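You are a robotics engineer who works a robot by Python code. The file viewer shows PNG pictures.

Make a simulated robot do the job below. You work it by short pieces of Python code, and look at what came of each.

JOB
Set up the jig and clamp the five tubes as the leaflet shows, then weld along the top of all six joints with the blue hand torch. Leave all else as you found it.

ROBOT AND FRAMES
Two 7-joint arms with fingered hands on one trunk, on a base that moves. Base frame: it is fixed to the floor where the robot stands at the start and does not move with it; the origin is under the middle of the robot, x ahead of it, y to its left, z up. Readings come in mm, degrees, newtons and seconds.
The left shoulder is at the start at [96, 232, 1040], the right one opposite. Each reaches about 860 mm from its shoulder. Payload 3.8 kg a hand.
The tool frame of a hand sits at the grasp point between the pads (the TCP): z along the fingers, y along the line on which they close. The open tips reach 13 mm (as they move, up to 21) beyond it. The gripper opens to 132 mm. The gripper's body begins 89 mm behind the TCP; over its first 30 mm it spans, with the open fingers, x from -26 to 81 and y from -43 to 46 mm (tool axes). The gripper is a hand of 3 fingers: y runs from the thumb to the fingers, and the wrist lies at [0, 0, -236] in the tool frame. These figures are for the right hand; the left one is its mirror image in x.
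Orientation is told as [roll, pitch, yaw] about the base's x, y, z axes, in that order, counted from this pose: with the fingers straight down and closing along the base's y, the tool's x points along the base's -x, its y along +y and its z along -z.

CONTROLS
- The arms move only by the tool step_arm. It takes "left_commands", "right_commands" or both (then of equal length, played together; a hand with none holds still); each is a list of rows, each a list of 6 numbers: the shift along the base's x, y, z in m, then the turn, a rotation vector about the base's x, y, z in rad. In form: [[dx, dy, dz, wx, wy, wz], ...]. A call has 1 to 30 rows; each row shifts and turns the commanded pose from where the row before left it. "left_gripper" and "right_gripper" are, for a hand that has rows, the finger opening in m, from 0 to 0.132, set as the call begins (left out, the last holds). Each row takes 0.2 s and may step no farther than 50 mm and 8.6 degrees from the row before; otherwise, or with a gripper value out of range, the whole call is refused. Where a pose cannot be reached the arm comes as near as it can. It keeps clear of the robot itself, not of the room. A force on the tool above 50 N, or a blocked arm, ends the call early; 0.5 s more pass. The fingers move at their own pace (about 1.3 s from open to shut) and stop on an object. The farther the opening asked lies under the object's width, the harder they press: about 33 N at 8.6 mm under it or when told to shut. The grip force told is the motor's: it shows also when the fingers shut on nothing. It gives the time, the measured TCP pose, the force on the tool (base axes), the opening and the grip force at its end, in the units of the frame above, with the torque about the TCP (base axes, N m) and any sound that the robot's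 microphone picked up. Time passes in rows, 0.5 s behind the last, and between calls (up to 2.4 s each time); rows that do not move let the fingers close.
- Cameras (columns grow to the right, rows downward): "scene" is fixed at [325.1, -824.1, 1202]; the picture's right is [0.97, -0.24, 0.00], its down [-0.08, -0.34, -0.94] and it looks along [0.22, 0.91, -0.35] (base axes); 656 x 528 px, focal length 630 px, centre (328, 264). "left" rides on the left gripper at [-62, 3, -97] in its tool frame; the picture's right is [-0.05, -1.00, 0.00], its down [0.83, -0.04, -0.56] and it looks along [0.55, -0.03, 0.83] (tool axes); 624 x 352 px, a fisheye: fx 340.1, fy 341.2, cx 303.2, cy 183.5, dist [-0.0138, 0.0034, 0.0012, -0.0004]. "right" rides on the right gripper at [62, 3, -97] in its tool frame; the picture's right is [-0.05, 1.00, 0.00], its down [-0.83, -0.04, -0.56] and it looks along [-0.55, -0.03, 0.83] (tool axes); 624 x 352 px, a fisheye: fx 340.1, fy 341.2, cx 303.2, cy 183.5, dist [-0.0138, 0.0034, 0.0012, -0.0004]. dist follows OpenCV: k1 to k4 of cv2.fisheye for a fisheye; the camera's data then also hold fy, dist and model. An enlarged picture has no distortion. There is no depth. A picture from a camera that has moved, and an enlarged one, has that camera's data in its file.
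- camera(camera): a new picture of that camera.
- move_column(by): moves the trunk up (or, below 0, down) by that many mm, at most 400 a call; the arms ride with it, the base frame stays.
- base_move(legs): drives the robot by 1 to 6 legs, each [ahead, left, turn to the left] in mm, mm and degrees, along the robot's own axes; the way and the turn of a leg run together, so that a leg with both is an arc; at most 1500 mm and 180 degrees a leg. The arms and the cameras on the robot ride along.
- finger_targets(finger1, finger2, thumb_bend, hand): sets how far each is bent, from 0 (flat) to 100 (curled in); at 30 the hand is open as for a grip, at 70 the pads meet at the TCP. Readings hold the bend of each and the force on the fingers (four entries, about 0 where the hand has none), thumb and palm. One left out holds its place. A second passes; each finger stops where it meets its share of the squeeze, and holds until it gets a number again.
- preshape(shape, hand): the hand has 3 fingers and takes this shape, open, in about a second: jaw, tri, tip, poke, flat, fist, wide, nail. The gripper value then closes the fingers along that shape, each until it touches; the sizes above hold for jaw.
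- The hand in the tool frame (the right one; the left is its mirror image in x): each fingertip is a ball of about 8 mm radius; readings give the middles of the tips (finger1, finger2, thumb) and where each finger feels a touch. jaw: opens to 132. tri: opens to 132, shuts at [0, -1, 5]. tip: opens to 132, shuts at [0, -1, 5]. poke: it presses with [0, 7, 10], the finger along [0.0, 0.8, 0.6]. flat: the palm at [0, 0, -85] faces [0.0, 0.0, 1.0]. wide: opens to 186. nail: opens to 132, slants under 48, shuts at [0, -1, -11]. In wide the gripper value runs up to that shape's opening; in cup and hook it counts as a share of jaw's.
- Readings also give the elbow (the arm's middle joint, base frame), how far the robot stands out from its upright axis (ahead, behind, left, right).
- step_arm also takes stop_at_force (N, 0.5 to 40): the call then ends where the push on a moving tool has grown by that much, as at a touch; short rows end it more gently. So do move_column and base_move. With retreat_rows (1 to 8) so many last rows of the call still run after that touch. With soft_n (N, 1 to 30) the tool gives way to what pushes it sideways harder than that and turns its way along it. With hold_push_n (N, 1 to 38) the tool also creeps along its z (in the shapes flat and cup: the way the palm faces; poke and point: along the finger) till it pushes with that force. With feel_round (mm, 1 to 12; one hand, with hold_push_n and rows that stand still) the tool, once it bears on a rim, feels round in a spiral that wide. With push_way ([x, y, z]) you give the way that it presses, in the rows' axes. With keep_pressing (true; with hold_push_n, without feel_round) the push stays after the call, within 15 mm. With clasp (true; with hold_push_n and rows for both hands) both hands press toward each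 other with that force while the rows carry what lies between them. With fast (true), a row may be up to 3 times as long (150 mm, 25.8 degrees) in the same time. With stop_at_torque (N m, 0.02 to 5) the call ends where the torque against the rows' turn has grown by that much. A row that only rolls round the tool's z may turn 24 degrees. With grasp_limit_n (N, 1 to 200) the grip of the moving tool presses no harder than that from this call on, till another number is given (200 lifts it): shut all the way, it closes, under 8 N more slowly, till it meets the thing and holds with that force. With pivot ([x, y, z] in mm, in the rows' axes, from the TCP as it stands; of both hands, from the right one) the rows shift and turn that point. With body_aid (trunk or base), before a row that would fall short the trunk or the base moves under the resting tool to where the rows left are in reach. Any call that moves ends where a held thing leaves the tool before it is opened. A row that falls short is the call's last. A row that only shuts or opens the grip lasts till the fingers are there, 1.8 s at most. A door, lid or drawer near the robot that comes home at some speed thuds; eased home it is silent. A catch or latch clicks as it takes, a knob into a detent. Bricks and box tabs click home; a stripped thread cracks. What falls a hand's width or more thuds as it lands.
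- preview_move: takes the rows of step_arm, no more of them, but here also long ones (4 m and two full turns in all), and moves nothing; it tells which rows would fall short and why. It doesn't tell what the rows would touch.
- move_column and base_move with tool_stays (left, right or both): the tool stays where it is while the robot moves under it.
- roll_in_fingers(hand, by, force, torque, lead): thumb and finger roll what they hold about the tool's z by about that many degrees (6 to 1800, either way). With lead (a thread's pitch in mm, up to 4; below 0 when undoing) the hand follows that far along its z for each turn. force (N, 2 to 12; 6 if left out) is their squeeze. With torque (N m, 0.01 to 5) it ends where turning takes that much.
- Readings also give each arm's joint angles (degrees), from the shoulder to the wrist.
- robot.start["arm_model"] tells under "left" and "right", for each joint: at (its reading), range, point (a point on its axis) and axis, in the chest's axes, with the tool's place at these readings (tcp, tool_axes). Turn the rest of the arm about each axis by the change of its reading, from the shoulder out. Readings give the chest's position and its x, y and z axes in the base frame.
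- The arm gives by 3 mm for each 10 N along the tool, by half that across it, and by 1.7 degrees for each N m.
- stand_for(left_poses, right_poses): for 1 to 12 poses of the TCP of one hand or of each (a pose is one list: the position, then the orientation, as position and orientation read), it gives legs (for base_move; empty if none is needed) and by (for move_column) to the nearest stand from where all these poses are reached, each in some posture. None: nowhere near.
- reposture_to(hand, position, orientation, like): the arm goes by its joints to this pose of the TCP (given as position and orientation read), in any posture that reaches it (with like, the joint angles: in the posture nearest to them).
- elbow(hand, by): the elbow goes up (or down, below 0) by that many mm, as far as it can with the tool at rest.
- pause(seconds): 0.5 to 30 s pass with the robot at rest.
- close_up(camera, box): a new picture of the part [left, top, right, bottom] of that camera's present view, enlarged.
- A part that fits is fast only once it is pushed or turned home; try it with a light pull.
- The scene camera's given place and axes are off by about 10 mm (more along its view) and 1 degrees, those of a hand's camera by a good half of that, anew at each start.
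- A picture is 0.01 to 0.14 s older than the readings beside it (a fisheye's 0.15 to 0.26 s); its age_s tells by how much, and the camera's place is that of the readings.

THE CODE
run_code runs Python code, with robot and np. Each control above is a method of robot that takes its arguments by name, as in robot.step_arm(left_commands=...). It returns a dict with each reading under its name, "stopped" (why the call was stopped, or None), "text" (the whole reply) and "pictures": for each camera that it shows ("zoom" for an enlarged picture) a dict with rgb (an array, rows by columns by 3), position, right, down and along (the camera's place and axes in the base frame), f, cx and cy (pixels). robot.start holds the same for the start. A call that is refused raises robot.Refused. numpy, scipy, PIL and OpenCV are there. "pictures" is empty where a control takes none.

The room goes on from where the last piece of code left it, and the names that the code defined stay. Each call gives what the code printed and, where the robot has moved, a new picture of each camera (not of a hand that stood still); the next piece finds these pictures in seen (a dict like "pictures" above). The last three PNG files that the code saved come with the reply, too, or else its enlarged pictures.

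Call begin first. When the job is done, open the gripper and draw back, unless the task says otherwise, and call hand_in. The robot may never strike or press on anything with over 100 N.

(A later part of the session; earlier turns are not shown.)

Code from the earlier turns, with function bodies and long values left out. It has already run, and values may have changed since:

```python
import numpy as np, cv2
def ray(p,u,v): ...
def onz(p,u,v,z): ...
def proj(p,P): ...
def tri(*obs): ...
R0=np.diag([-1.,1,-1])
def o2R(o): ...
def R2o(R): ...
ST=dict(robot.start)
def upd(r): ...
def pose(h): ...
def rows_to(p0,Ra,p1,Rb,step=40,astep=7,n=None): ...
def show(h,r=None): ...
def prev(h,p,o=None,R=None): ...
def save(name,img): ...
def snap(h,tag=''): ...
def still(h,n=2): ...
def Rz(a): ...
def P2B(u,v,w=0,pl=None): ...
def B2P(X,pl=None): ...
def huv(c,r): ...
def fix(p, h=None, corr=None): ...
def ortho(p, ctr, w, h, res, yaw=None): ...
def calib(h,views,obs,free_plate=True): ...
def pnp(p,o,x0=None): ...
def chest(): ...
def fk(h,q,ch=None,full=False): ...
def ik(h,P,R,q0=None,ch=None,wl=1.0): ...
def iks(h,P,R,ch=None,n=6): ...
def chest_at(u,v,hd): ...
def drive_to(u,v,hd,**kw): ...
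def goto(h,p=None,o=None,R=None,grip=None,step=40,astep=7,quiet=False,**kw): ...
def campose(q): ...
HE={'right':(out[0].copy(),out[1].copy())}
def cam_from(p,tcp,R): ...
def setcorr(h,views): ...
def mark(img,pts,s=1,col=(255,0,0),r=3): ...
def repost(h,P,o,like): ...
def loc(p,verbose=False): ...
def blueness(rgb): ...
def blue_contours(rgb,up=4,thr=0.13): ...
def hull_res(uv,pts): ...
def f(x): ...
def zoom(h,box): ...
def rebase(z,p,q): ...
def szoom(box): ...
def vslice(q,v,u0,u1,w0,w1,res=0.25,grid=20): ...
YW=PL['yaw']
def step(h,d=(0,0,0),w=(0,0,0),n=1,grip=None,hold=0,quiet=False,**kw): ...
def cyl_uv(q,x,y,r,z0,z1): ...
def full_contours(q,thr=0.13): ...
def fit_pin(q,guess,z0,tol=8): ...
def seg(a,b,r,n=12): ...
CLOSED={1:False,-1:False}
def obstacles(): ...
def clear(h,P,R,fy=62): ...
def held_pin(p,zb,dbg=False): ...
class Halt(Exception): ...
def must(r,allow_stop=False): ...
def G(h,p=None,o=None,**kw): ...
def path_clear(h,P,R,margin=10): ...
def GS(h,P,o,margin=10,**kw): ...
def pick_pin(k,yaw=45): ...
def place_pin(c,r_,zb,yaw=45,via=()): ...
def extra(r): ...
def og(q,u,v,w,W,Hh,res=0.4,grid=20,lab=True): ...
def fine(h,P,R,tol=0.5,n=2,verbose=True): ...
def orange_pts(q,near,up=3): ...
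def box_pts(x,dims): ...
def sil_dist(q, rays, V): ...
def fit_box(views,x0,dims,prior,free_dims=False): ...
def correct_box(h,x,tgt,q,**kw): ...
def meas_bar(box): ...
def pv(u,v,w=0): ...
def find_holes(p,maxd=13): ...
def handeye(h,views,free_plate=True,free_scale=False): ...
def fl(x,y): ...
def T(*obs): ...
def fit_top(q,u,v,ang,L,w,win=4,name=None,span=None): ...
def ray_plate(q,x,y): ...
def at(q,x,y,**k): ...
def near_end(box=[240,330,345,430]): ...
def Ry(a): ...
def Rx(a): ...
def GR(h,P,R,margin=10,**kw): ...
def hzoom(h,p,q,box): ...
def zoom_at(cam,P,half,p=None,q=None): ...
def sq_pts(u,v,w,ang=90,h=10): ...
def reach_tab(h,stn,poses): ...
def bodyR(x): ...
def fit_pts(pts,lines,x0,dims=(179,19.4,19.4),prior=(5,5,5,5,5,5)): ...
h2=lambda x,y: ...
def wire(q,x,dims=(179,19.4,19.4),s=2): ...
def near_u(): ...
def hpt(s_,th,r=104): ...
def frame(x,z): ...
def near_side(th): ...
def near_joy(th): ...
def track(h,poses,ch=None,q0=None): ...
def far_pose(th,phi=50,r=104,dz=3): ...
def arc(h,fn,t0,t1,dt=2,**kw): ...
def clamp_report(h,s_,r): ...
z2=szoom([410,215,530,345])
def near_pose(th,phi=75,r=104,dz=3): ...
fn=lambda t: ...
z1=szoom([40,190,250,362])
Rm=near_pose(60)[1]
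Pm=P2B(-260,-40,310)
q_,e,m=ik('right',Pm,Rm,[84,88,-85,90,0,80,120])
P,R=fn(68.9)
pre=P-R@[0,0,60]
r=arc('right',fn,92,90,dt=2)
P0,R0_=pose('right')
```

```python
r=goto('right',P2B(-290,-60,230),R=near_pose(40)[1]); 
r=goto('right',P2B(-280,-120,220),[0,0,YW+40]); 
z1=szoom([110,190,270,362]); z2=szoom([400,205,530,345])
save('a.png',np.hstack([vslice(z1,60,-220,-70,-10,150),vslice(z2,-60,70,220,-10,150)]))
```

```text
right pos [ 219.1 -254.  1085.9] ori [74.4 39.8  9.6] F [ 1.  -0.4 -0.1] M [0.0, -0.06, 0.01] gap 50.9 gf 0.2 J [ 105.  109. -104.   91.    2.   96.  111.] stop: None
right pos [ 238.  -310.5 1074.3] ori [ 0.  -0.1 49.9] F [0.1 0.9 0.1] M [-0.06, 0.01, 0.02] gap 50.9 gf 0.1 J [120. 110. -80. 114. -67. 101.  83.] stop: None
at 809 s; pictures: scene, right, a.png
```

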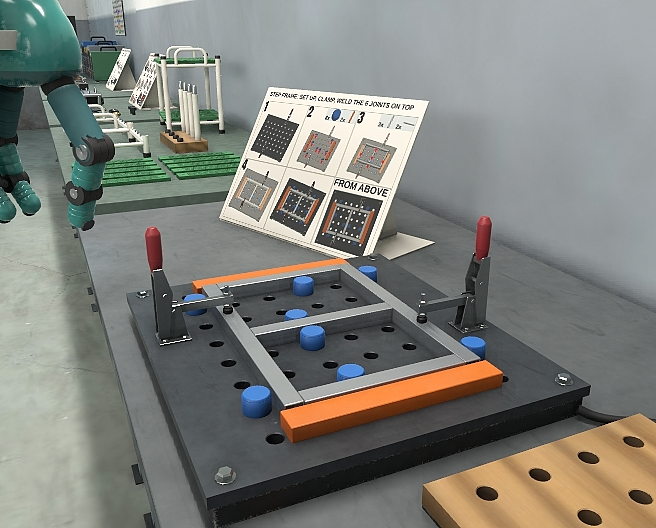

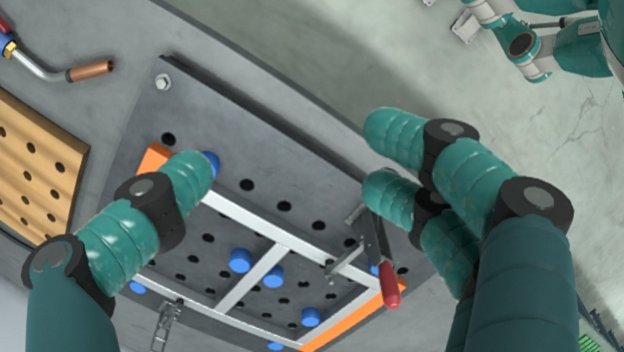

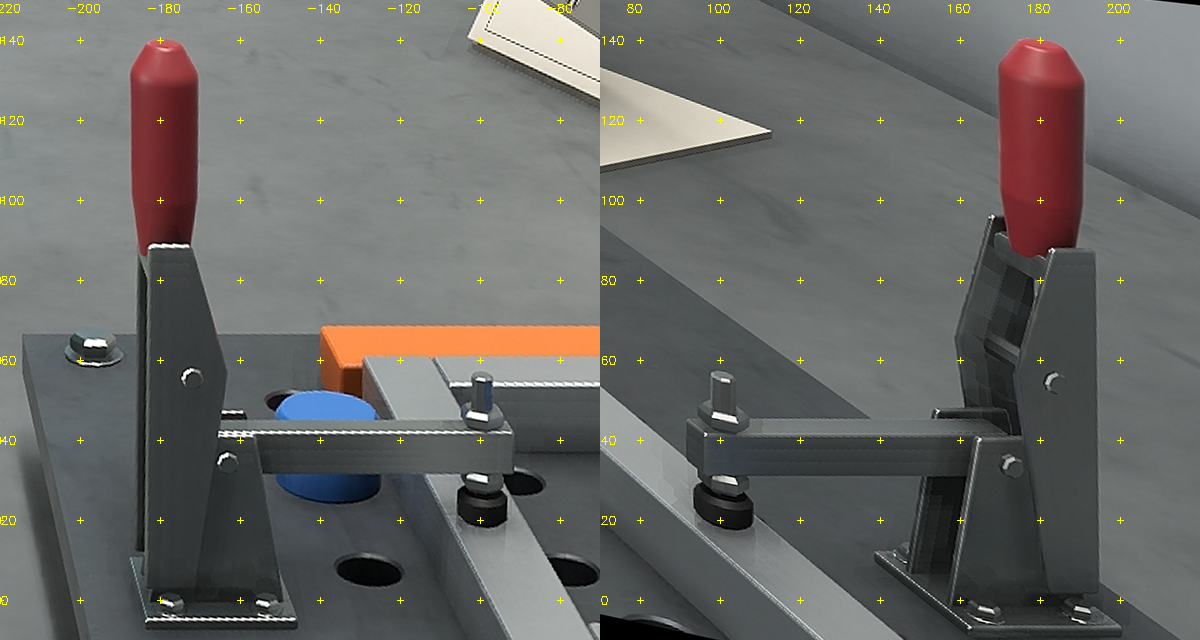

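```python
drive_to(-520,-120,0); print(B2P(pose('left')[0]),B2P(pose('right')[0]))
TV=[]
def view(h,P,o=None,R=None,box=None):
    G(h,P,o,R=R,grip=132); still(h,3); p=snap(h); q=loc(p,True); z=hzoom(h,p,q,box) if box else None
    return p,q,z
v1=view('right',P2B(-130,-470,150),[0,0,YW],box=[120,0,470,300])
save('a.png',og(v1[1],-120,-490,-18,560,200,0.4,20))
```

```text
[[129.79179999210626, -406.34631632556403, 0.0]] None [-4.4, -350.3, 9.8] [20.4, -345.3, 1130.5]
[-264.9  161.   250.9] [-153.  -522.4  219.2]
loc 1 [0.0, 0.0, 0.0, 0.0, 0.0, 0.0] None
at 816 s; pictures: scene, right, left, a.png
```

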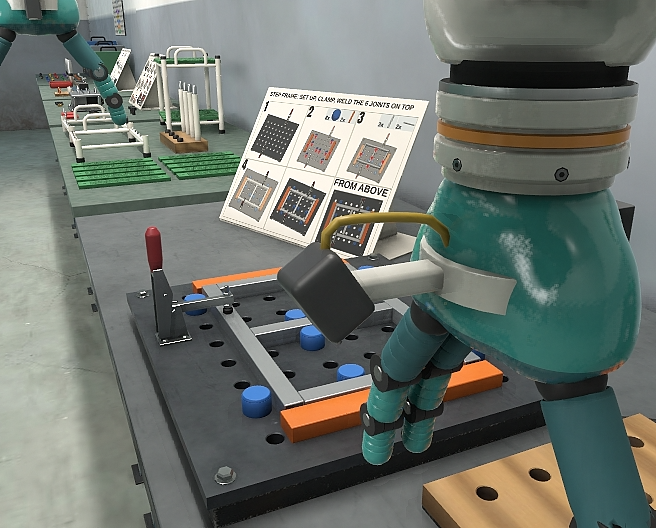

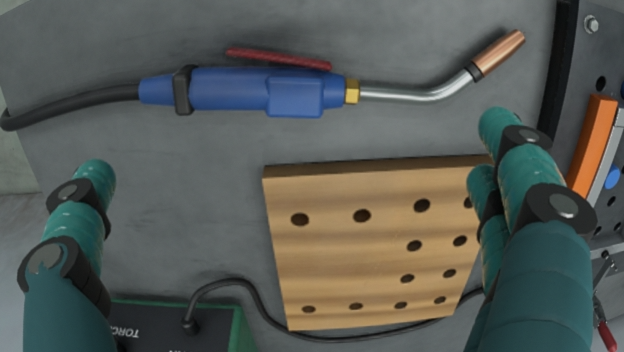

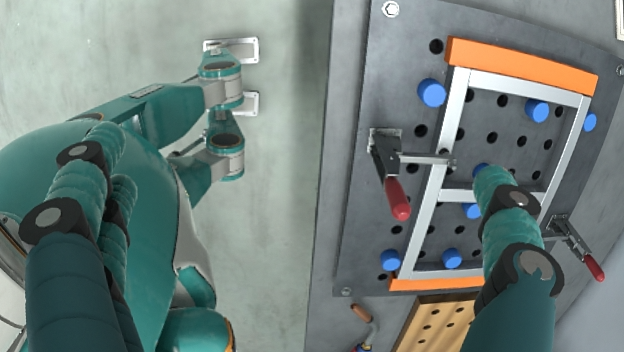

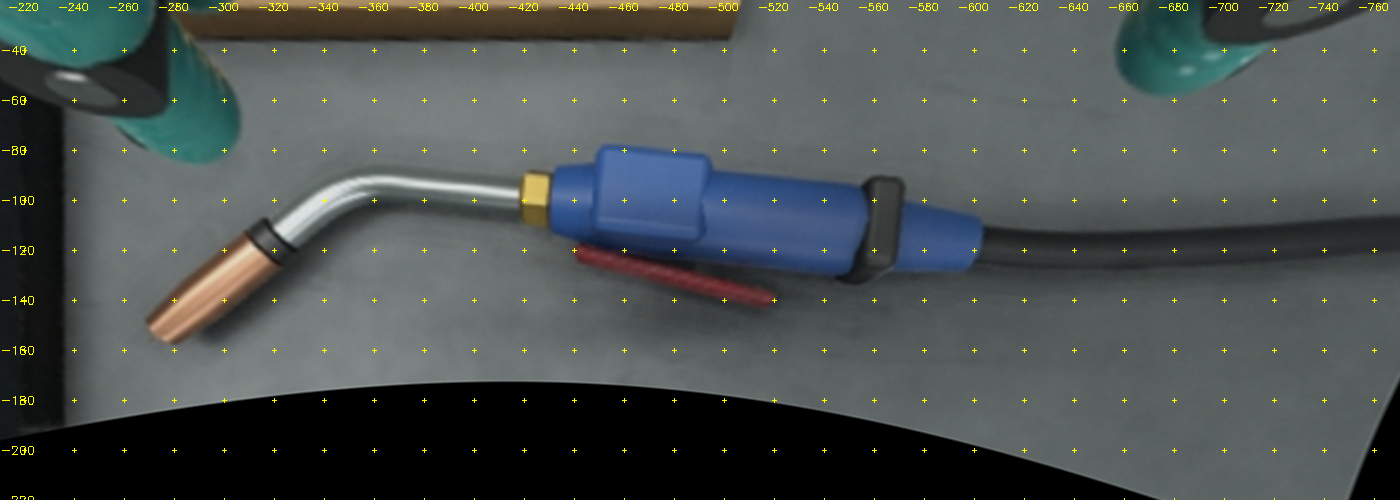

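```python
v2=view('right',P2B(-110,-545,80),R=Rz(YW)@Ry(25)@R0@Rz(0) if False else Rz(YW+90)@R0,box=[160,0,450,290]) if False else None
# camera straight over the handle, looking down (hand leaning 34 degrees)
def cam_pose(h,C,look,up):
    t,A=HE[h]; a=np.array(look,float); a/=np.linalg.norm(a); d=-np.array(up,float); d-=a*(d@a); d/=np.linalg.norm(d); r_=np.cross(d,a)
    Ac=Rz(YW)@np.stack([r_,d,a],1); R=Ac@A.T; return P2B(*C)-R@t,R
P,R=cam_pose('right',(-110,-490,190),(0.25,0,-1),(-1,0,0)); print(B2P(P),R2o(R))
v2=view('right',P,R=R,box=[130,0,480,230])
P,R=cam_pose('right',(-265,-490,110),(1,0,-0.75),(0,0,-1)); print(B2P(P),R2o(R))
v3=view('right',P,R=R,box=[130,60,480,300]); show('right')
save('a.png',og(v2[1],-115,-500,-20,220,90,0.16,10) if False else og(v2[2],-115,-500,-20,220,90,0.16,10))
save('b.png',cv2.resize(v3[2]['rgb'][::-1,::-1],None,fx=2,fy=2,interpolation=cv2.INTER_CUBIC))
```

```text
[ -86.5 -496.2   85.9] [ 1.1 19.8 14.1]
loc 0 [0.0, 0.0, 0.0, 0.0, 0.0, 0.0] None
[-181.2 -496.2   44.1] [ -1.6 -19.2  14.1]
loc 0 [0.0, 0.0, 0.0, 0.0, 0.0, 0.0] None
right pos [ 401.4 -665.2  900.2] ori [ -1.4 -18.9  13.9] F [0.4 0.4 0.5] M [0.02, 0.01, -0.02] gap 131.8 gf 0.1 J [ 127.  124. -121.  144. -107.   62.  134.] stop: None
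at 820 s; pictures: scene, right, a.png, b.png
```

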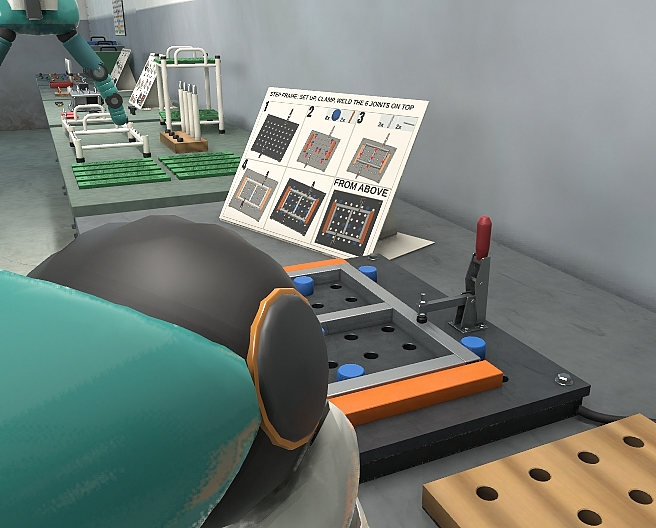

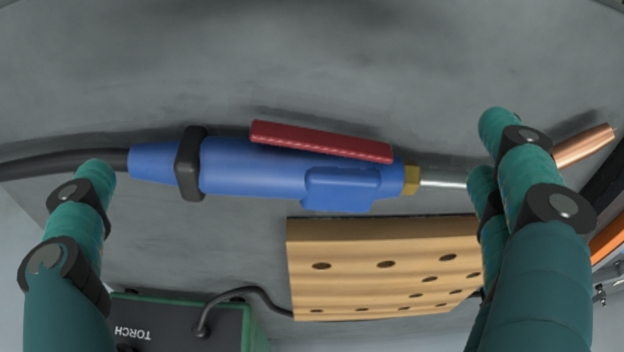

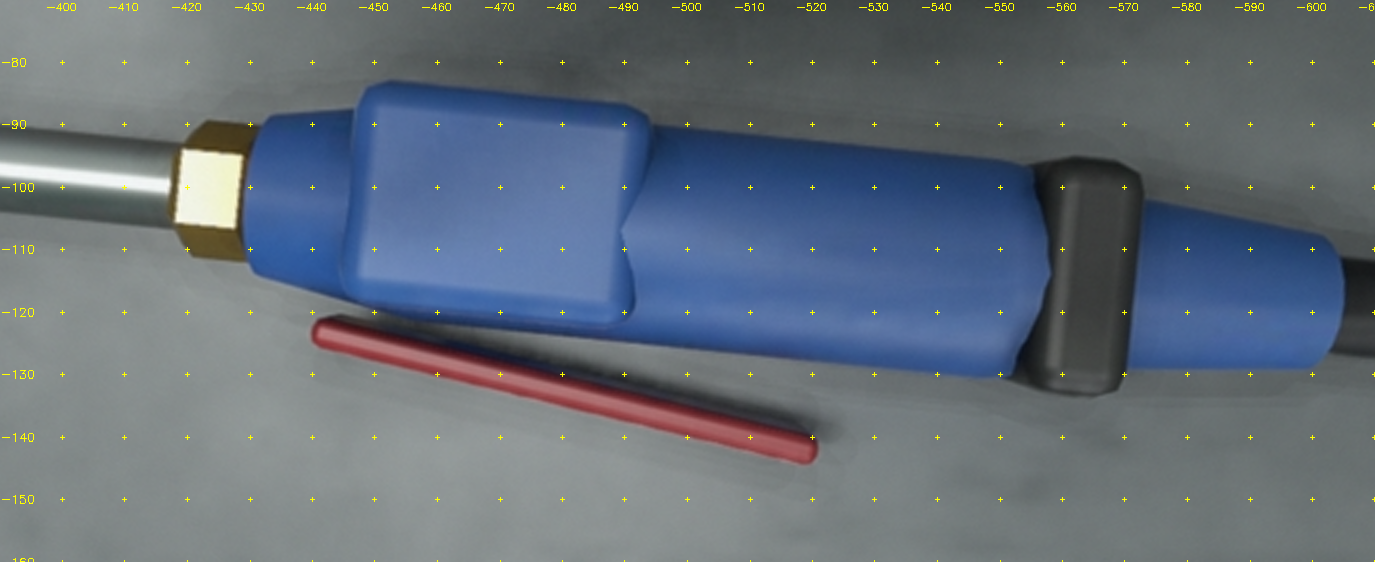

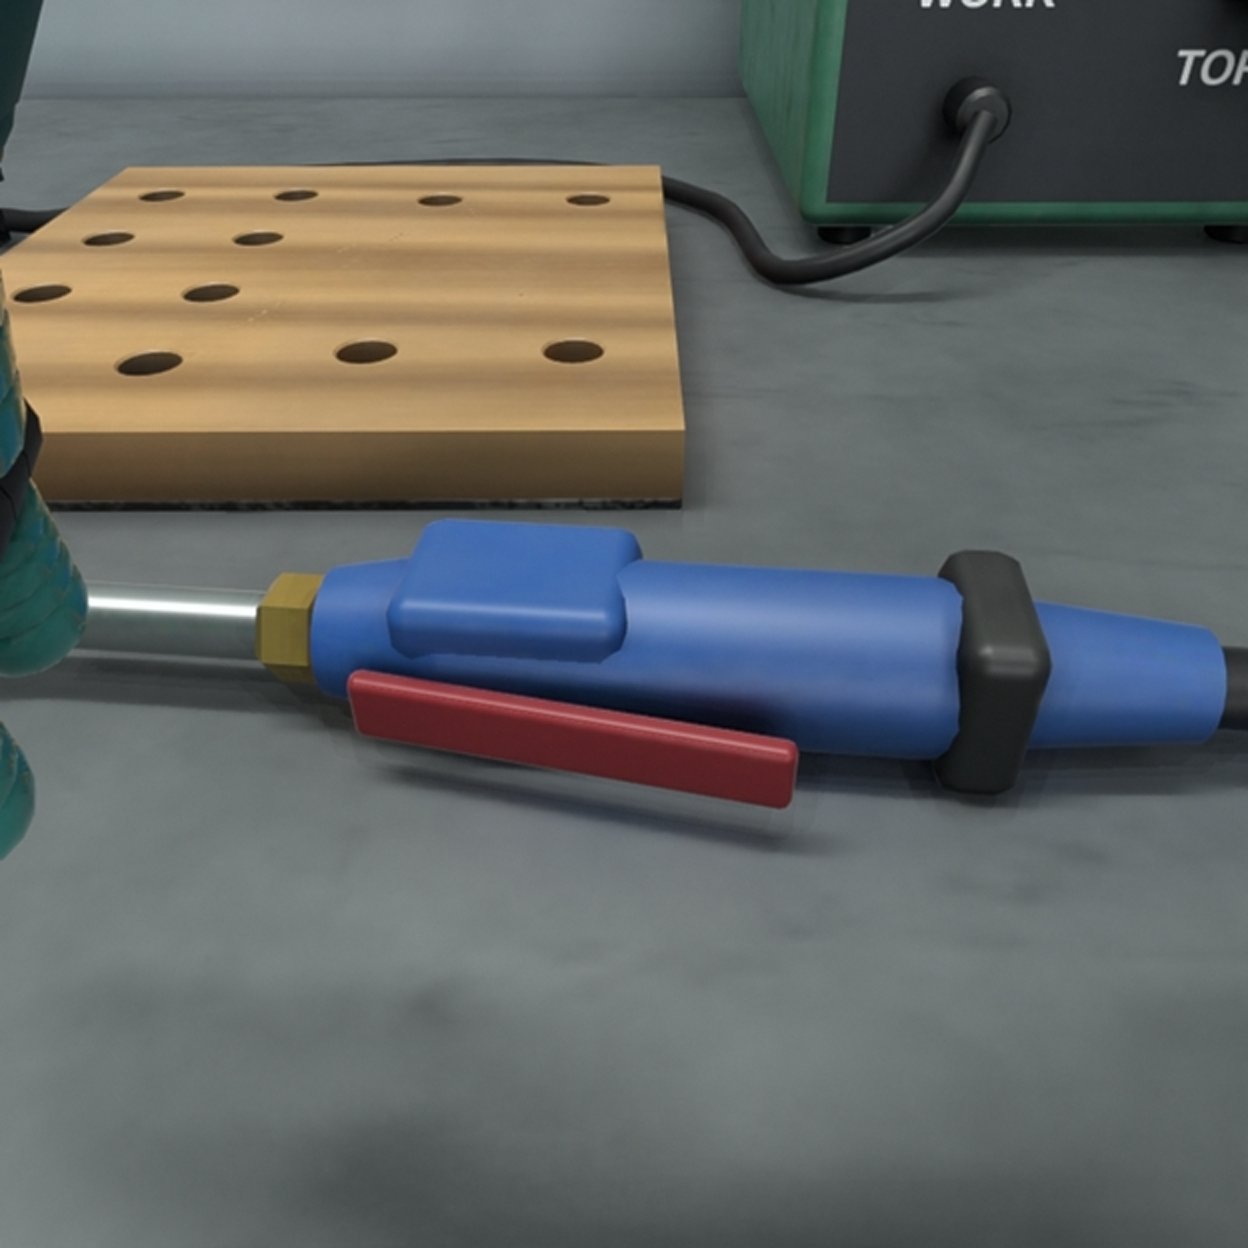

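```python
z3=v3[2]; z2_=v2[2]
def f3(x,y):
    Hh,Ww=z3['rgb'].shape[:2]; a,b=h2(x,y); return (Ww-1-a,Hh-1-b)
def o2(u,v): return tuple(proj(z2_,P2B(u,v,-20)))
print('lever rear top',T((z3,*f3(795,745)),(z2_,*o2(-142.5,-520.5))))
print('lever front top',T((z3,*f3(351,675)),(z2_,*o2(-124,-440.5))))
print('lever rear bottom',at(z3,*f3(788,805),u=-142.5),'front bottom',at(z3,*f3(355,733),u=-124.5))
print('block top near corners',T((z3,*f3(405,592)),(z2_,*o2(-114.5,-447.5))),T((z3,*f3(608,602)),(z2_,*o2(-118,-487))))
print('block top far corners',T((z3,*f3(432,524)),(z2_,*o2(-86.5,-450))),T((z3,*f3(620,532)),(z2_,*o2(-90.5,-490))))
print('nut',T((z3,*f3(258,622)),(z2_,*o2(-99.8,-418))),'tail',T((z3,*f3(1222,688)),(z2_,*o2(-119,-603))))
G('right',P2B(-140,-400,110),[0,0,YW+20])
P,R=cam_pose('right',(-150,-290,150),(0.3,0,-1),(-1,0,0))
v4=view('right',P,R=R,box=[200,20,400,180])
save('a.png',og(v4[2],-130,-300,-19,100,80,0.1,10))
```

```text
lever rear top (array([-140.9, -518.8,  -10.2]), [0.2, 0.2])
lever front top (array([-123.4, -442.3,   -9.7]), [0.7, 0.7])
lever rear bottom [-142.5 -518.4  -23. ] front bottom [-124.5 -440.4  -22.8]
block top near corners (array([-114.1, -451.6,    1.8]), [0.4, 0.4]) (array([-117.1, -487.4,    1.7]), [0.1, 0.1])
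block top far corners (array([ -88.8, -453. ,    0. ]), [0.9, 0.9]) (array([ -92.4, -489.8,    0.3]), [0.2, 0.2])
nut (array([-100.2, -418.3,  -15.8]), [1.1, 1.1]) tail (array([-118.9, -601.7,  -17.6]), [0.0, 0.0])
loc 0 [0.0, 0.0, 0.0, 0.0, 0.0, 0.0] None
at 824 s; pictures: scene, right, a.png
```

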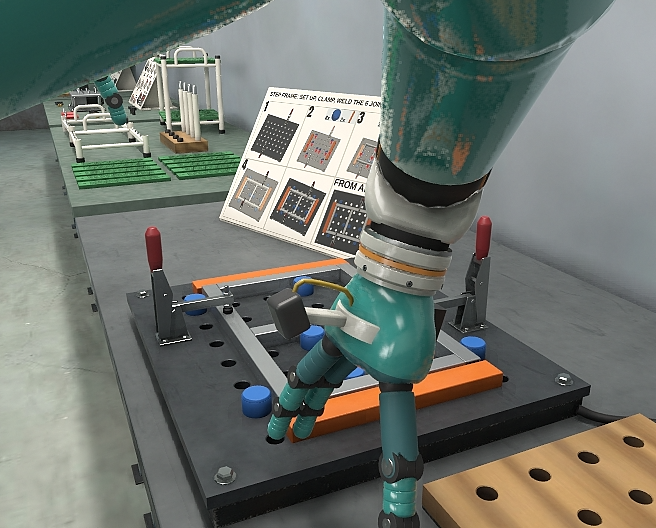

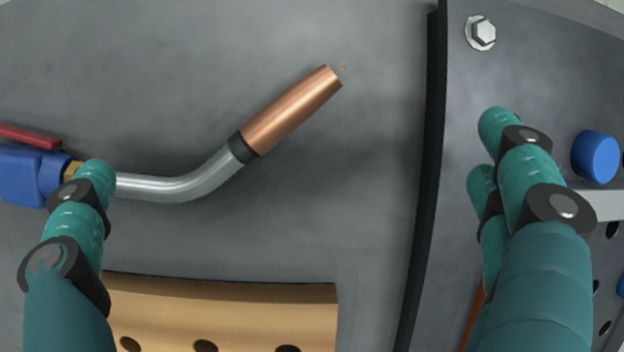

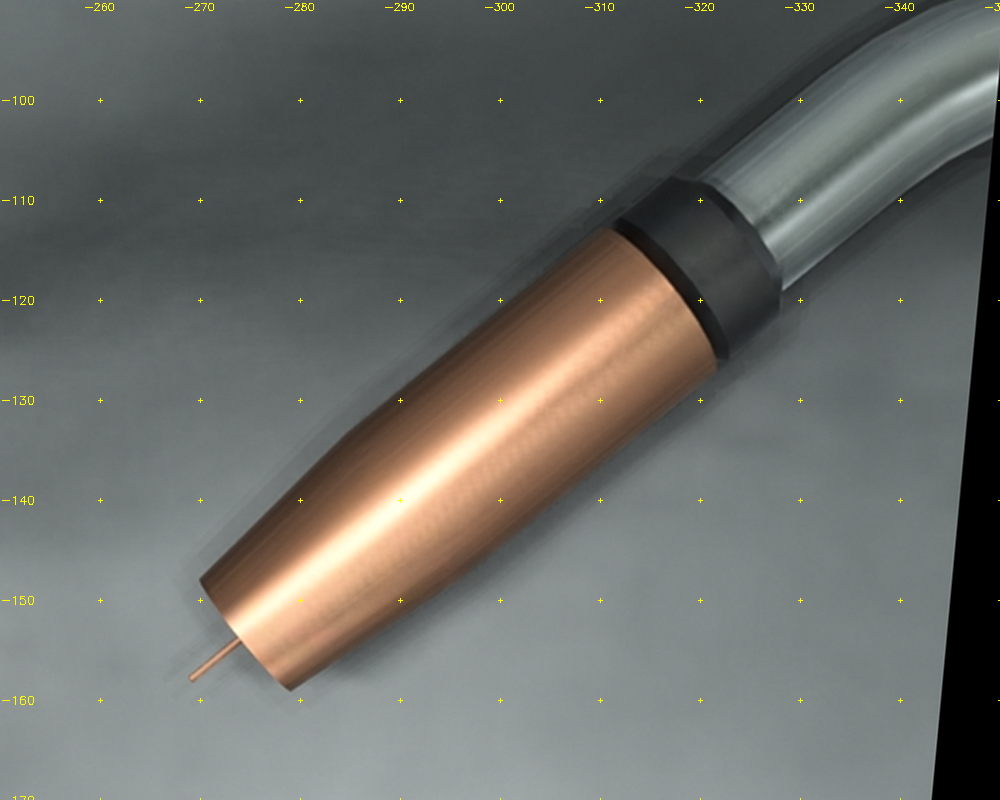

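```python
NOZ=np.array([-189.8,63.6,4.5]); NDIR=np.array([-0.7071,0.7071,0])
B0=np.stack([[0,-1,0],[0,0,-1],[1,0,0]],1).astype(float)
def weldR(p=35,rho=10,psi=0): return Rz(YW+psi)@Ry(rho)@Rx(-p)@B0
def weld_pose(u,v,R,so=10,w=19.7): return P2B(u,v,w)-R@(NOZ+NDIR*so),R
SEAMS=[(89.6,150),(-88.6,150),(89.6,-1),(-88.8,-1),(89.3,-150.5),(-89,-150.5)]
for prm in [(35,10,0),(35,10,20)]:
  R=weldR(*prm); print(prm,[int(clear('right',*weld_pose(u,v+dv,R))) for u,v in SEAMS for dv in(-10,10)], B2P(weld_pose(0,0,R)[0]))
  for stn in [(-680,-60,0),(-650,-120,0),(-600,-200,20)]:
    print(stn); ch=chest_at(*stn); q0=[80,80,-70,110,-160,40,0]
    for u,v in SEAMS:
        P,_=weld_pose(u,v,R); out=[]
        for q0 in ([80,80,-70,110,20,-40,-150],[80,80,-70,110,-150,40,0],[30,30,-10,110,-30,-40,0]):
            q_,e,m=ik('right',P,R,q0,ch); out.append('%s e%.0f m%.0f el%s'%(np.round(q_).astype(int).tolist(),e,m,np.round(B2P(fk('right',q_,ch,True)[2][3])).astype(int).tolist()))
        print('  ',' | '.join(out))
```

```text
(35, 10, 0) [47, 37, 25, 8, 69, 57, 148, 132, 184, 166, 268, 255] [  25.2 -120.7  188.7]
(-680, -60, 0)
   [113, 13, -89, 48, 16, -57, -118] e0 m36 el[-298, -204, 281] | [125, 10, -118, 48, -144, 51, 77] e0 m20 el[-311, -176, 330] | [113, 13, -89, 48, 16, -57, -118] e0 m36 el[-298, -204, 281]
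   [125, 23, -101, 98, 25, -90, -97] e0 m25 el[-299, -239, 361] | [135, 20, -112, 97, -147, 85, 93] e0 m17 el[-318, -213, 403] | [97, 20, -70, 98, -2, -97, -128] e0 m18 el[-294, -269, 213]
   [109, 40, -90, 77, 11, -58, -114] e0 m57 el[-292, -355, 299] | [125, 36, -117, 76, -161, 53, 86] e0 m3 el[-298, -317, 368] | [109, 40, -90, 77, 11, -58, -114] e0 m57 el[-292, -355, 299]
   [106, 50, -86, 120, 8, -91, -111] e0 m24 el[-309, -412, 299] | [134, 44, -119, 120, -161, 84, 96] e0 m3 el[-321, -349, 423] | [95, 48, -74, 120, 3, -92, -121] e0 m23 el[-313, -420, 250]
   [101, 60, -85, 86, 6, -47, -116] e0 m56 el[-336, -466, 294] | [110, 60, -95, 85, -164, 45, 64] e18 m0 el[-333, -454, 330] | [104, 60, -90, 86, 6, -46, -113] e0 m57 el[-335, -463, 306]
   [96, 77, -83, 130, 2, -73, -112] e0 m14 el[-401, -540, 310] | [83, 76, -59, 129, -164, 72, 51] e28 m0 el[-410, -549, 274] | [84, 75, -68, 129, 2, -73, -120] e0 m15 el[-406, -546, 271]
(-650, -120, 0)
   [115, 3, -88, 41, 17, -59, -119] e0 m26 el[-288, -212, 276] | [125, 1, -117, 41, -140, 54, 73] e0 m24 el[-300, -192, 315] | [115, 3, -89, 41, 17, -59, -119] e0 m26 el[-288, -212, 276]
   [131, 12, -103, 90, 32, -91, -94] e0 m24 el[-290, -235, 370] | [127, 12, -99, 90, -151, 93, 83] e0 m13 el[-284, -242, 356] | [91, 5, -61, 90, -15, -98, -139] e0 m17 el[-292, -262, 163]
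   [109, 33, -87, 78, 11, -66, -116] e0 m49 el[-257, -380, 289] | [128, 29, -119, 78, -155, 59, 88] e0 m9 el[-270, -332, 378] | [108, 33, -85, 78, 10, -66, -118] e0 m49 el[-257, -381, 283]
   [118, 39, -97, 118, 16, -98, -100] e0 m17 el[-264, -396, 344] | [132, 35, -112, 118, -155, 92, 94] e0 m9 el[-280, -360, 409] | [94, 36, -71, 118, -1, -101, -127] e0 m14 el[-269, -419, 217]
   [105, 56, -89, 93, 7, -57, -113] e0 m51 el[-293, -502, 306] | [141, 37, -147, 91, -164, 50, 114] e6 m0 el[-298, -374, 445] | [105, 56, -89, 93, 7, -57, -113] e0 m51 el[-293, -502, 306]
   [94, 67, -78, 134, 3, -87, -116] e0 m10 el[-333, -564, 280] | [152, 43, -147, 132, -164, 79, 119] e6 m0 el[-336, -394, 499] | [88, 65, -71, 133, 2, -87, -121] e0 m11 el[-336, -566, 258]
(-600, -200, 20)
   [111, 24, -88, 69, 16, -86, -114] e0 m29 el[-159, -261, 288] | [128, 20, -118, 69, -139, 76, 85] e0 m25 el[-190, -227, 367] | [106, 24, -80, 69, 9, -87, -119] e0 m28 el[-158, -265, 264]
   [135, 16, -109, 97, 47, -103, -83] e0 m12 el[-217, -204, 399] | [142, 13, -117, 97, -126, 97, 102] e0 m18 el[-244, -190, 426] | [74, -1, -43, 96, -44, -106, -158] e0 m9 el[-261, -227, 80]
   [103, 51, -83, 102, 10, -91, -113] e0 m24 el[-131, -415, 287] | [128, 47, -118, 102, -153, 83, 90] e0 m11 el[-151, -368, 396] | [112, 51, -96, 102, 17, -89, -104] e0 m26 el[-134, -403, 330]
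   [145, 32, -125, 129, 48, -103, -63] e0 m12 el[-209, -281, 467] | [146, 30, -126, 128, -131, 101, 118] e0 m14 el[-216, -276, 473] | [59, 15, -39, 128, -43, -110, -170] e0 m2 el[-250, -338, 29]
   [98, 77, -86, 120, 8, -82, -109] e0 m24 el[-173, -553, 315] | [142, 63, -144, 119, -164, 75, 104] e0 m0 el[-183, -462, 451] | [86, 75, -70, 120, 6, -83, -117] e0 m24 el[-175, -561, 278]
   [45, 30, -26, 144, -35, -107, -172] e27 m0 el[-266, -456, 14] | [151, 39, -147, 144, -141, 100, 131] e28 m0 el[-215, -331, 498] | [45, 30, -26, 144, -35, -107, -172] e27 m0 el[-266, -456, 14]
(35, 10, 20) [32, 49, 56, 41, 39, 24, 146, 140, 162, 144, 240, 226] [  65.  -104.8  188.7]
(-680, -60, 0)
   [113, 15, -96, 38, 16, -24, -118] e0 m36 el[-295, -217, 282] | [117, 14, -108, 37, -162, 22, 73] e0 m2 el[-297, -210, 296] | [113, 15, -94, 38, 16, -24, -120] e0 m36 el[-295, -218, 279]
   [113, 34, -90, 98, 8, -65, -112] e0 m46 el[-288, -319, 310] | [141, 23, -128, 97, -164, 58, 107] e0 m0 el[-330, -229, 439] | [113, 34, -90, 98, 8, -65, -112] e0 m46 el[-288, -319, 310]
   [109, 41, -94, 63, 4, -23, -110] e0 m53 el[-294, -363, 301] | [83, 27, -32, 63, -161, 31, -4] e0 m3 el[-311, -339, 161] | [109, 41, -94, 63, 4, -23, -110] e0 m53 el[-294, -363, 301]
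   [106, 59, -89, 114, 2, -56, -112] e0 m30 el[-333, -458, 313] | [66, 40, -31, 112, -164, 59, 9] e20 m0 el[-367, -433, 112] | [105, 59, -89, 114, 2, -56, -113] e0 m30 el[-333, -459, 311]
   [104, 58, -91, 67, -13, -11, -98] e0 m56 el[-329, -455, 300] | [79, 47, -37, 67, -134, 22, -17] e0 m30 el[-339, -445, 184] | [79, 47, -37, 67, -134, 22, -17] e0 m30 el[-339, -445, 184]
   [96, 82, -85, 117, -6, -36, -109] e0 m27 el[-423, -556, 319] | [49, 52, -14, 116, -154, 47, -1] e0 m10 el[-444, -514, 100] | [96, 82, -85, 117, -6, -36, -109] e0 m27 el[-423, -556, 319]
(-650, -120, 0)
   [114, 8, -94, 36, 18, -29, -120] e0 m31 el[-277, -239, 278] | [121, 6, -116, 35, -153, 26, 76] e0 m11 el[-283, -225, 303] | [110, 8, -79, 36, 12, -30, -130] e0 m31 el[-276, -243, 260]
   [115, 24, -90, 94, 10, -71, -111] e0 m44 el[-258, -322, 311] | [135, 20, -115, 94, -160, 64, 93] e0 m4 el[-289, -272, 405] | [104, 23, -77, 94, 4, -72, -125] e0 m43 el[-258, -332, 248]
   [110, 37, -93, 69, 7, -33, -113] e0 m54 el[-260, -400, 302] | [93, 33, -58, 68, -164, 35, 26] e11 m0 el[-266, -405, 218] | [111, 37, -93, 69, 7, -33, -112] e0 m54 el[-260, -400, 302]
   [108, 50, -90, 116, 4, -67, -112] e0 m28 el[-279, -470, 312] | [156, 19, -147, 113, -164, 60, 129] e20 m0 el[-349, -261, 500] | [99, 49, -78, 116, 3, -67, -122] e0 m28 el[-282, -479, 268]
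   [106, 57, -92, 78, -3, -23, -107] e0 m55 el[-296, -507, 308] | [73, 39, -28, 77, -152, 33, -9] e0 m12 el[-312, -479, 144] | [106, 57, -92, 78, -3, -23, -107] e0 m55 el[-296, -507, 308]
   [99, 76, -86, 125, -3, -50, -112] e0 m19 el[-365, -594, 316] | [48, 31, -9, 123, -162, 61, -13] e0 m2 el[-407, -485, 30] | [91, 75, -76, 124, 0, -49, -118] e0 m20 el[-368, -599, 291]
(-600, -200, 20)
   [110, 35, -90, 73, 12, -59, -115] e0 m56 el[-140, -316, 295] | [126, 30, -118, 73, -157, 54, 86] e0 m7 el[-163, -281, 368] | [110, 35, -90, 73, 12, -59, -115] e0 m56 el[-141, -316, 297]
   [109, 33, -85, 106, 10, -94, -113] e0 m21 el[-142, -310, 290] | [136, 27, -117, 105, -150, 83, 97] e0 m14 el[-192, -259, 421] | [100, 32, -75, 106, 3, -95, -122] e0 m20 el[-143, -316, 242]
   [104, 61, -88, 100, 6, -59, -113] e0 m44 el[-139, -464, 308] | [143, 40, -147, 98, -164, 53, 113] e12 m0 el[-185, -337, 457] | [104, 61, -88, 100, 6, -59, -113] e0 m44 el[-139, -464, 308]
   [104, 59, -88, 133, 6, -95, -110] e0 m11 el[-137, -455, 305] | [138, 50, -126, 132, -164, 88, 102] e0 m0 el[-171, -382, 444] | [87, 56, -68, 133, 0, -95, -125] e0 m11 el[-142, -467, 231]
   [94, 84, -83, 112, 0, -48, -111] e0 m32 el[-196, -589, 317] | [47, 40, 2, 109, -164, 57, -10] e6 m0 el[-237, -507, 57] | [83, 83, -70, 112, 2, -48, -118] e0 m32 el[-198, -595, 292]
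   [34, 44, -5, 144, 3, -76, -172] e12 m0 el[-290, -559, 39] | [33, 41, 4, 144, -164, 77, -1] e25 m0 el[-296, -552, 30] | [34, 44, -5, 144, 3, -76, -172] e12 m0 el[-290, -559, 39]
at 824 s; pictures: none, as the robot has not moved
```

```python
TO=np.array([-105.,-470,-16.7]); TEX=np.array([np.sin(np.radians(5.6)),np.cos(np.radians(5.6)),0]); TEY=np.array([TEX[1],-TEX[0],0])
GRASP=TO-3.7*TEY+[0,0,4.5]; OG=[0,0,YW+84.4]
G('right',P2B(-100,-450,220),[0,0,YW+60],grip=72)
drive_to(-680,-70,0); print(B2P(pose('left')[0]),B2P(pose('right')[0]))
Pm=P2B(-200,-470,250)
G('right',Pm,OG)
q_,e,m=ik('right',Pm,o2R(OG),[100,80,-85,100,100,-80,-150]); print(np.round(q_),e,m)
repost('right',Pm,OG,q_)
G('right',P2B(*GRASP)+[0,0,110],OG); G('right',P2B(*GRASP)+[0,0,40],OG,step=20); still('right'); show('right')
p=snap('right'); q=loc(p); print(B2P(q['tcp'])-GRASP)
z=hzoom('right',p,q,[170,0,430,260])
save('a.png',og(z,-110,-480,-10,130,70,0.125,10))
```

```text
[[-154.44693118396455, 45.928060120137, 0.0]] None [-158.6, -329.7, 9.8] [-137.6, -327.6, 1132.3]
[-413.4  205.3  251.5] [-252.8 -406.1  219.3]
[ 130.   91.  -93.   89.  111. -101. -149.] 0.005240205970216152 13.620938340780924
right pos [ 377.2 -640.8 1104.9] ori [ 0.3  0.1 94.7] F [ 0.4 -0.1  0.3] M [-0.01, -0.01, -0.03] gap 72.3 gf 0.1 J [ 129.   91.  -91.   89.  111. -102. -149.] stop: None
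right pos [ 466.9 -625.7  881.7] ori [-0.2  0.2 94.2] F [-0.3 -0.1  0.6] M [-0.01, 0.01, -0.02] gap 72.3 gf 0.2 J [ 103.   75.  -94.   76.  104.  -75. -154.] stop: None
[-0.9 -0.7 39.1]
at 838 s; pictures: scene, right, left, a.png
```

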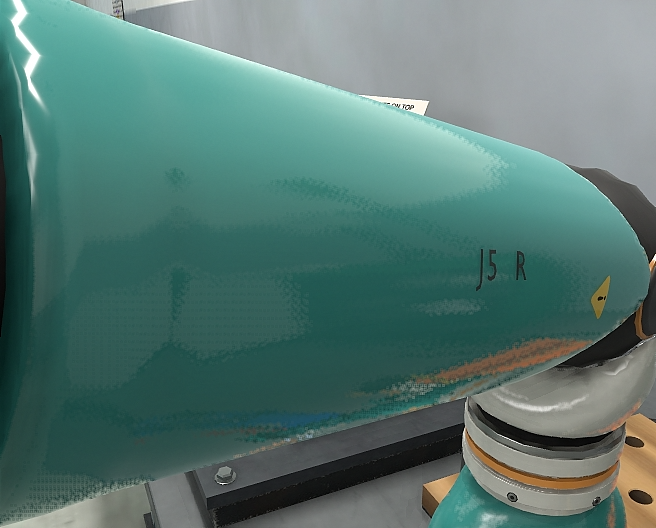

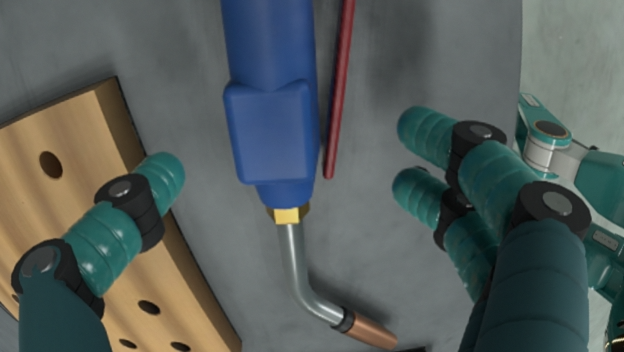

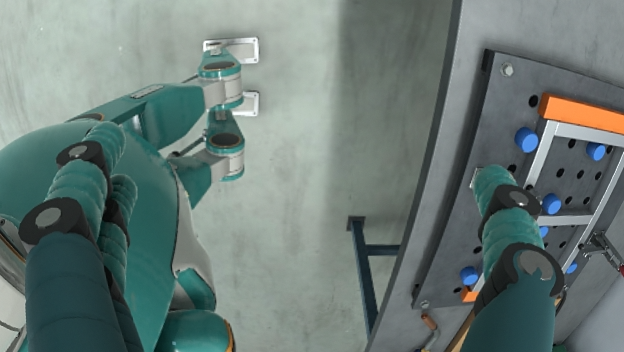

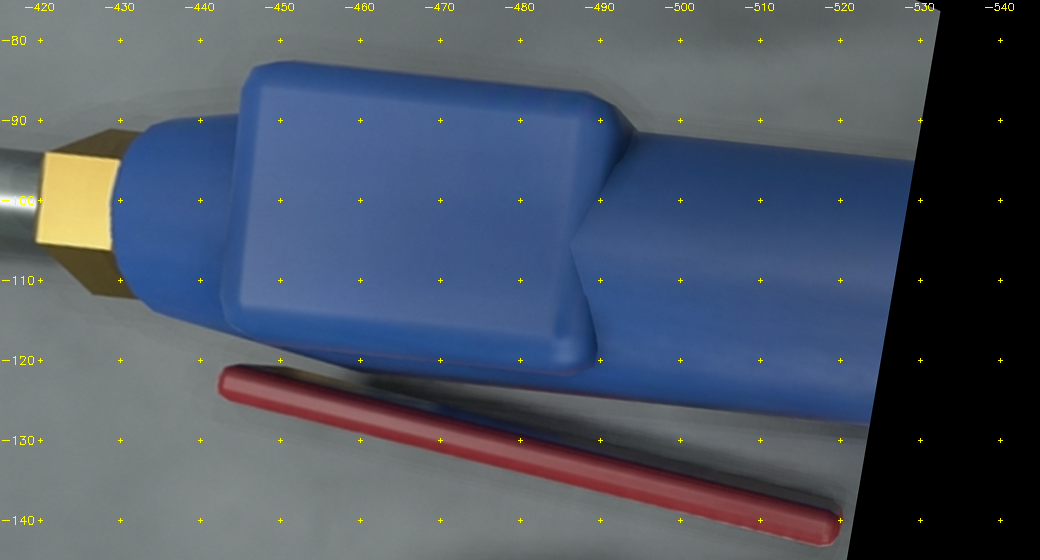

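```python
d=GRASP+[0.4,0,0]-B2P(q['tcp'])
must(step('right',pv(*d),n=10,stop_at_force=3))
def tool_ortho(p,z0=-2.5,res=0.2,xr=(-70,56),yr=(-32,44)):
    q=cam_from(p,np.zeros(3),np.eye(3)) if 'cam' not in p else p
    xs=np.arange(xr[1],xr[0],-res); ys=np.arange(yr[0],yr[1],res); Y,X=np.meshgrid(ys,xs)
    uv=proj(q,np.stack([X.ravel(),Y.ravel(),np.full(X.size,z0)],1)).astype(np.float32)
    return cv2.remap(p['rgb'],uv[:,0].reshape(X.shape),uv[:,1].reshape(X.shape),cv2.INTER_CUBIC),xs,ys
def lever(name=None):
    p=snap('right'); im,xs,ys=tool_ortho(p); a=im.astype(np.float32); s_=a.sum(2)+20
    red=((a[...,0]-a[...,1])/s_>0.16)&(a[...,0]-a[...,2]>15)&(a[...,1]<a[...,2]*1.25+6); blue=(blueness(a)>0.15)&(a[...,2]>a[...,1]*1.25)
    out={}
    I=(xs>32)&(xs<44); rr=red[I]; out['lever']=round(float((rr*ys).sum()/max(rr.sum(),1)),2)
    b=blue[I].mean(0)>0.5; out['back']=round(float(ys[b].min()),2) if b.any() else None
    out['gapL']=round(out['lever']-out['back'],2) if b.any() else None
    gold=((a[...,0]>a[...,2]*1.6+10)&(a[...,1]>a[...,2]*1.4+8))&(xs[:,None]<-30)
    if gold.sum()>200: out['nut']=(round(float((gold*xs[:,None]).sum()/gold.sum()),2),round(float((gold*ys).sum()/gold.sum()),2))
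    if name: save(name,im)
    return out
print('open',lever('a.png'))
r=step('right',n=1,grip=0,hold=6,grasp_limit_n=3); print(ST['right_fingertips'],ST['right_finger forces'],lever('b.png'))
```

```text
right pos [ 467.1 -623.3  842.8] ori [-0.1  0.2 94.2] F [-0.2  0.5  1.1] M [-0.02, 0.0, -0.01] gap 72.3 gf 0.0 J [  99.   73.  -94.   75.  103.  -71. -154.] stop: None
open {'lever': 25.57, 'back': -16.8, 'gapL': 42.37, 'nut': (-42.26, -2.03)}
right pos [ 467.1 -623.3  843. ] ori [-0.1  0.2 94.2] F [ 0.2  0.  -1. ] M [0.0, 0.05, 0.0] gap 41.1 gf 2.9 J [  99.   73.  -94.   75.  103.  -71. -154.] stop: None
[[11.8, 31.4, 5.4], [-12.3, 28.2, 5.1], [-0.7, -28.9, 4.3]] [1.8, 1.3, 0.0, 0.0, 3.6, 0.0] {'lever': 26.11, 'back': -17.4, 'gapL': 43.51, 'nut': (-44.98, -2.2)}
at 843 s; pictures: scene, right, a.png, b.png
```

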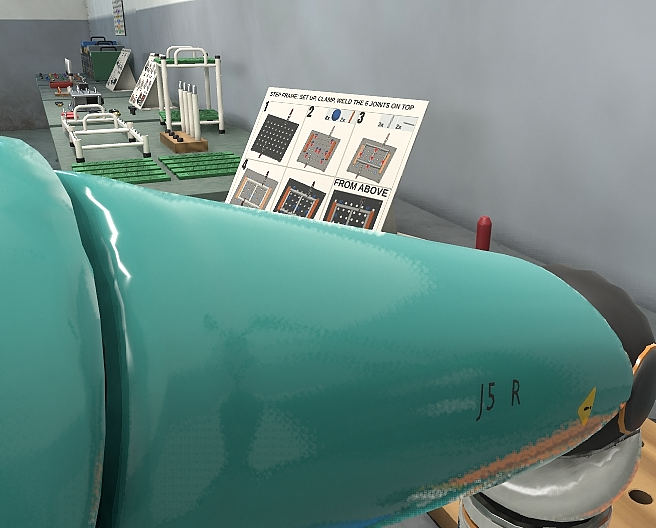

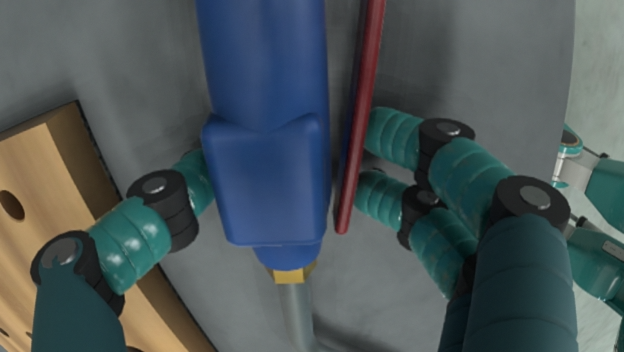

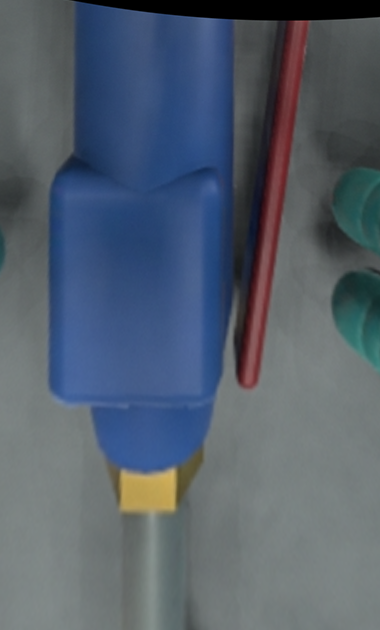

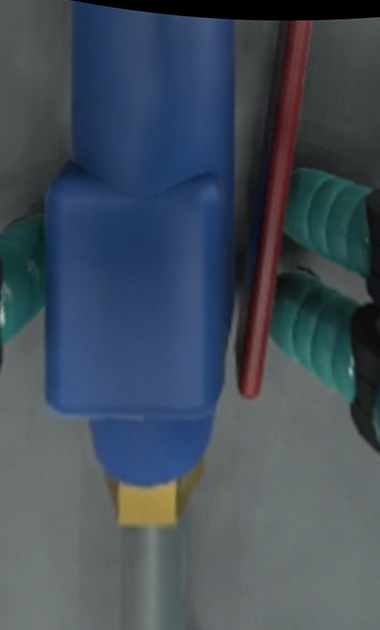

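```python
L0=lever()['gapL']
for F in (5,7,9,11,13,15,17,19,21,23,25,27,29):
    r=step('right',n=1,hold=3,grasp_limit_n=F,quiet=True); L=lever()
    print(F,ST['right_finger_force'],ST['right_finger_gap'],ST['right_finger forces'],L,extra(r))
    if L['gapL']<L0-0.7: break
```

```text
5 4.8 39.9 [2.5, 2.1, 0.0, 0.1, 5.3, 0.0] {'lever': 25.24, 'back': -17.2, 'gapL': 42.44, 'nut': (-44.89, -2.06)} {}
at 844 s; pictures: scene
```

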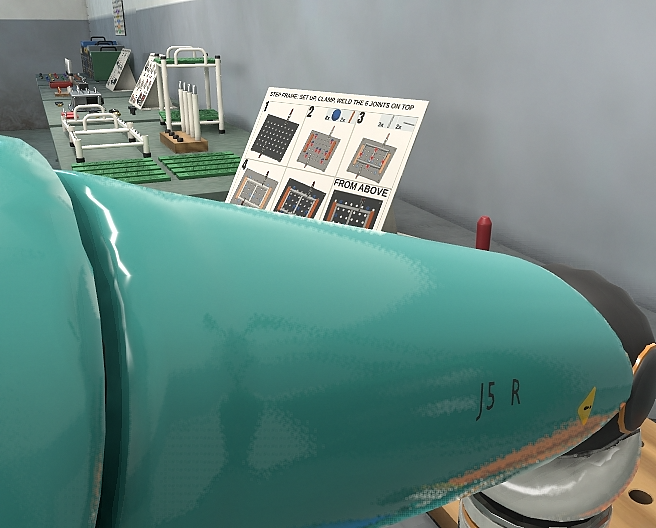

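```python
for F in (6,7,3,1.5):
    r=step('right',n=1,hold=4,grasp_limit_n=F,quiet=True); L=lever()
    print(F,ST['right_finger_force'],ST['right_finger_gap'],ST['right_finger forces'],L,extra(r))
    if L['gapL']<L0-3: step('right',n=1,hold=2,grasp_limit_n=3,quiet=True); break
```

```text
6 6.0 39.9 [2.7, 2.2, 0.0, 0.0, 6.2, 0.0] {'lever': 24.81, 'back': -17.2, 'gapL': 42.01, 'nut': (-44.97, -1.87)} {}
7 7.0 39.1 [2.7, 2.8, 0.0, 0.0, 6.9, 0.1] {'lever': 24.27, 'back': -17.2, 'gapL': 41.47, 'nut': (-44.99, -1.89)} {}
3 3.1 40.7 [2.4, 1.6, 0.1, 0.1, 4.5, 0.0] {'lever': 25.86, 'back': -17.4, 'gapL': 43.26, 'nut': (-44.85, -2.19)} {}
1.5 1.6 41.4 [1.5, 1.1, 0.1, 0.0, 2.7, 0.0] {'lever': 25.99, 'back': -17.4, 'gapL': 43.39, 'nut': (-44.71, -2.13)} {}
at 848 s; pictures: scene
```

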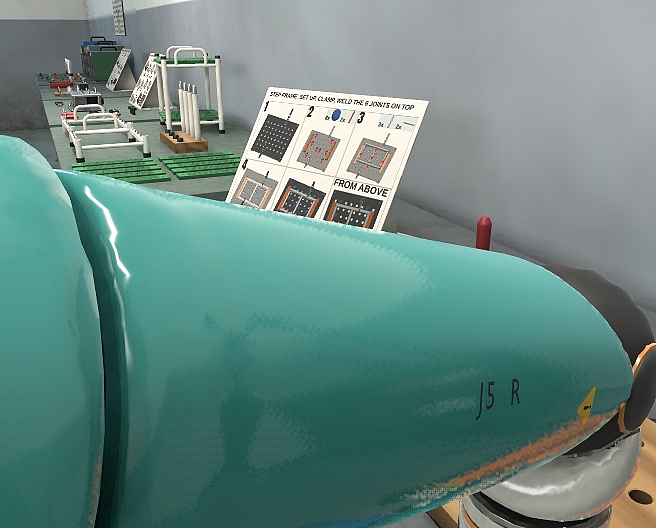

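```python
step('right',n=1,hold=3,grip=56,quiet=True)
step('right',pv(*(TEX*9)),n=2,hold=2,quiet=True)
r=step('right',n=1,grip=0,hold=6,grasp_limit_n=3); print(ST['right_fingertips'],lever('b.png'))
L0=lever()['gapL']
for F in (6,9,12):
    r=step('right',n=1,hold=4,grasp_limit_n=F,quiet=True); L=lever()
    print(F,ST['right_finger_force'],ST['right_finger_gap'],ST['right_finger forces'],L,extra(r))
    if L['gapL']<L0-2.0: break
```

```text
right pos [ 467.9 -614.4  844.5] ori [-0.1  0.2 94.2] F [-1.2  0.4  0.4] M [0.03, 0.01, 0.0] gap 39.6 gf 2.9 J [  99.   72.  -94.   75.  103.  -71. -152.] stop: None
[[12.1, 29.8, 5.4], [-12.0, 27.2, 4.7], [0.3, -29.1, 4.5]] {'lever': 24.88, 'back': -17.0, 'gapL': 41.88, 'nut': (-34.61, -1.38)}
6 5.7 37.6 [3.8, 2.9, 0.1, 0.0, 6.5, 0.1] {'lever': 24.1, 'back': -16.8, 'gapL': 40.9, 'nut': (-34.53, -1.18)} {}
9 8.6 37.8 [4.2, 3.9, 0.0, 0.0, 8.6, 0.0] {'lever': 23.25, 'back': -16.8, 'gapL': 40.05, 'nut': (-34.74, -1.14)} {}
12 12.2 38.2 [4.9, 5.7, 0.1, 0.0, 11.1, 0.1] {'lever': 21.95, 'back': -16.8, 'gapL': 38.75, 'nut': (-35.07, -1.06)} {}
at 857 s; pictures: scene, right, b.png
```

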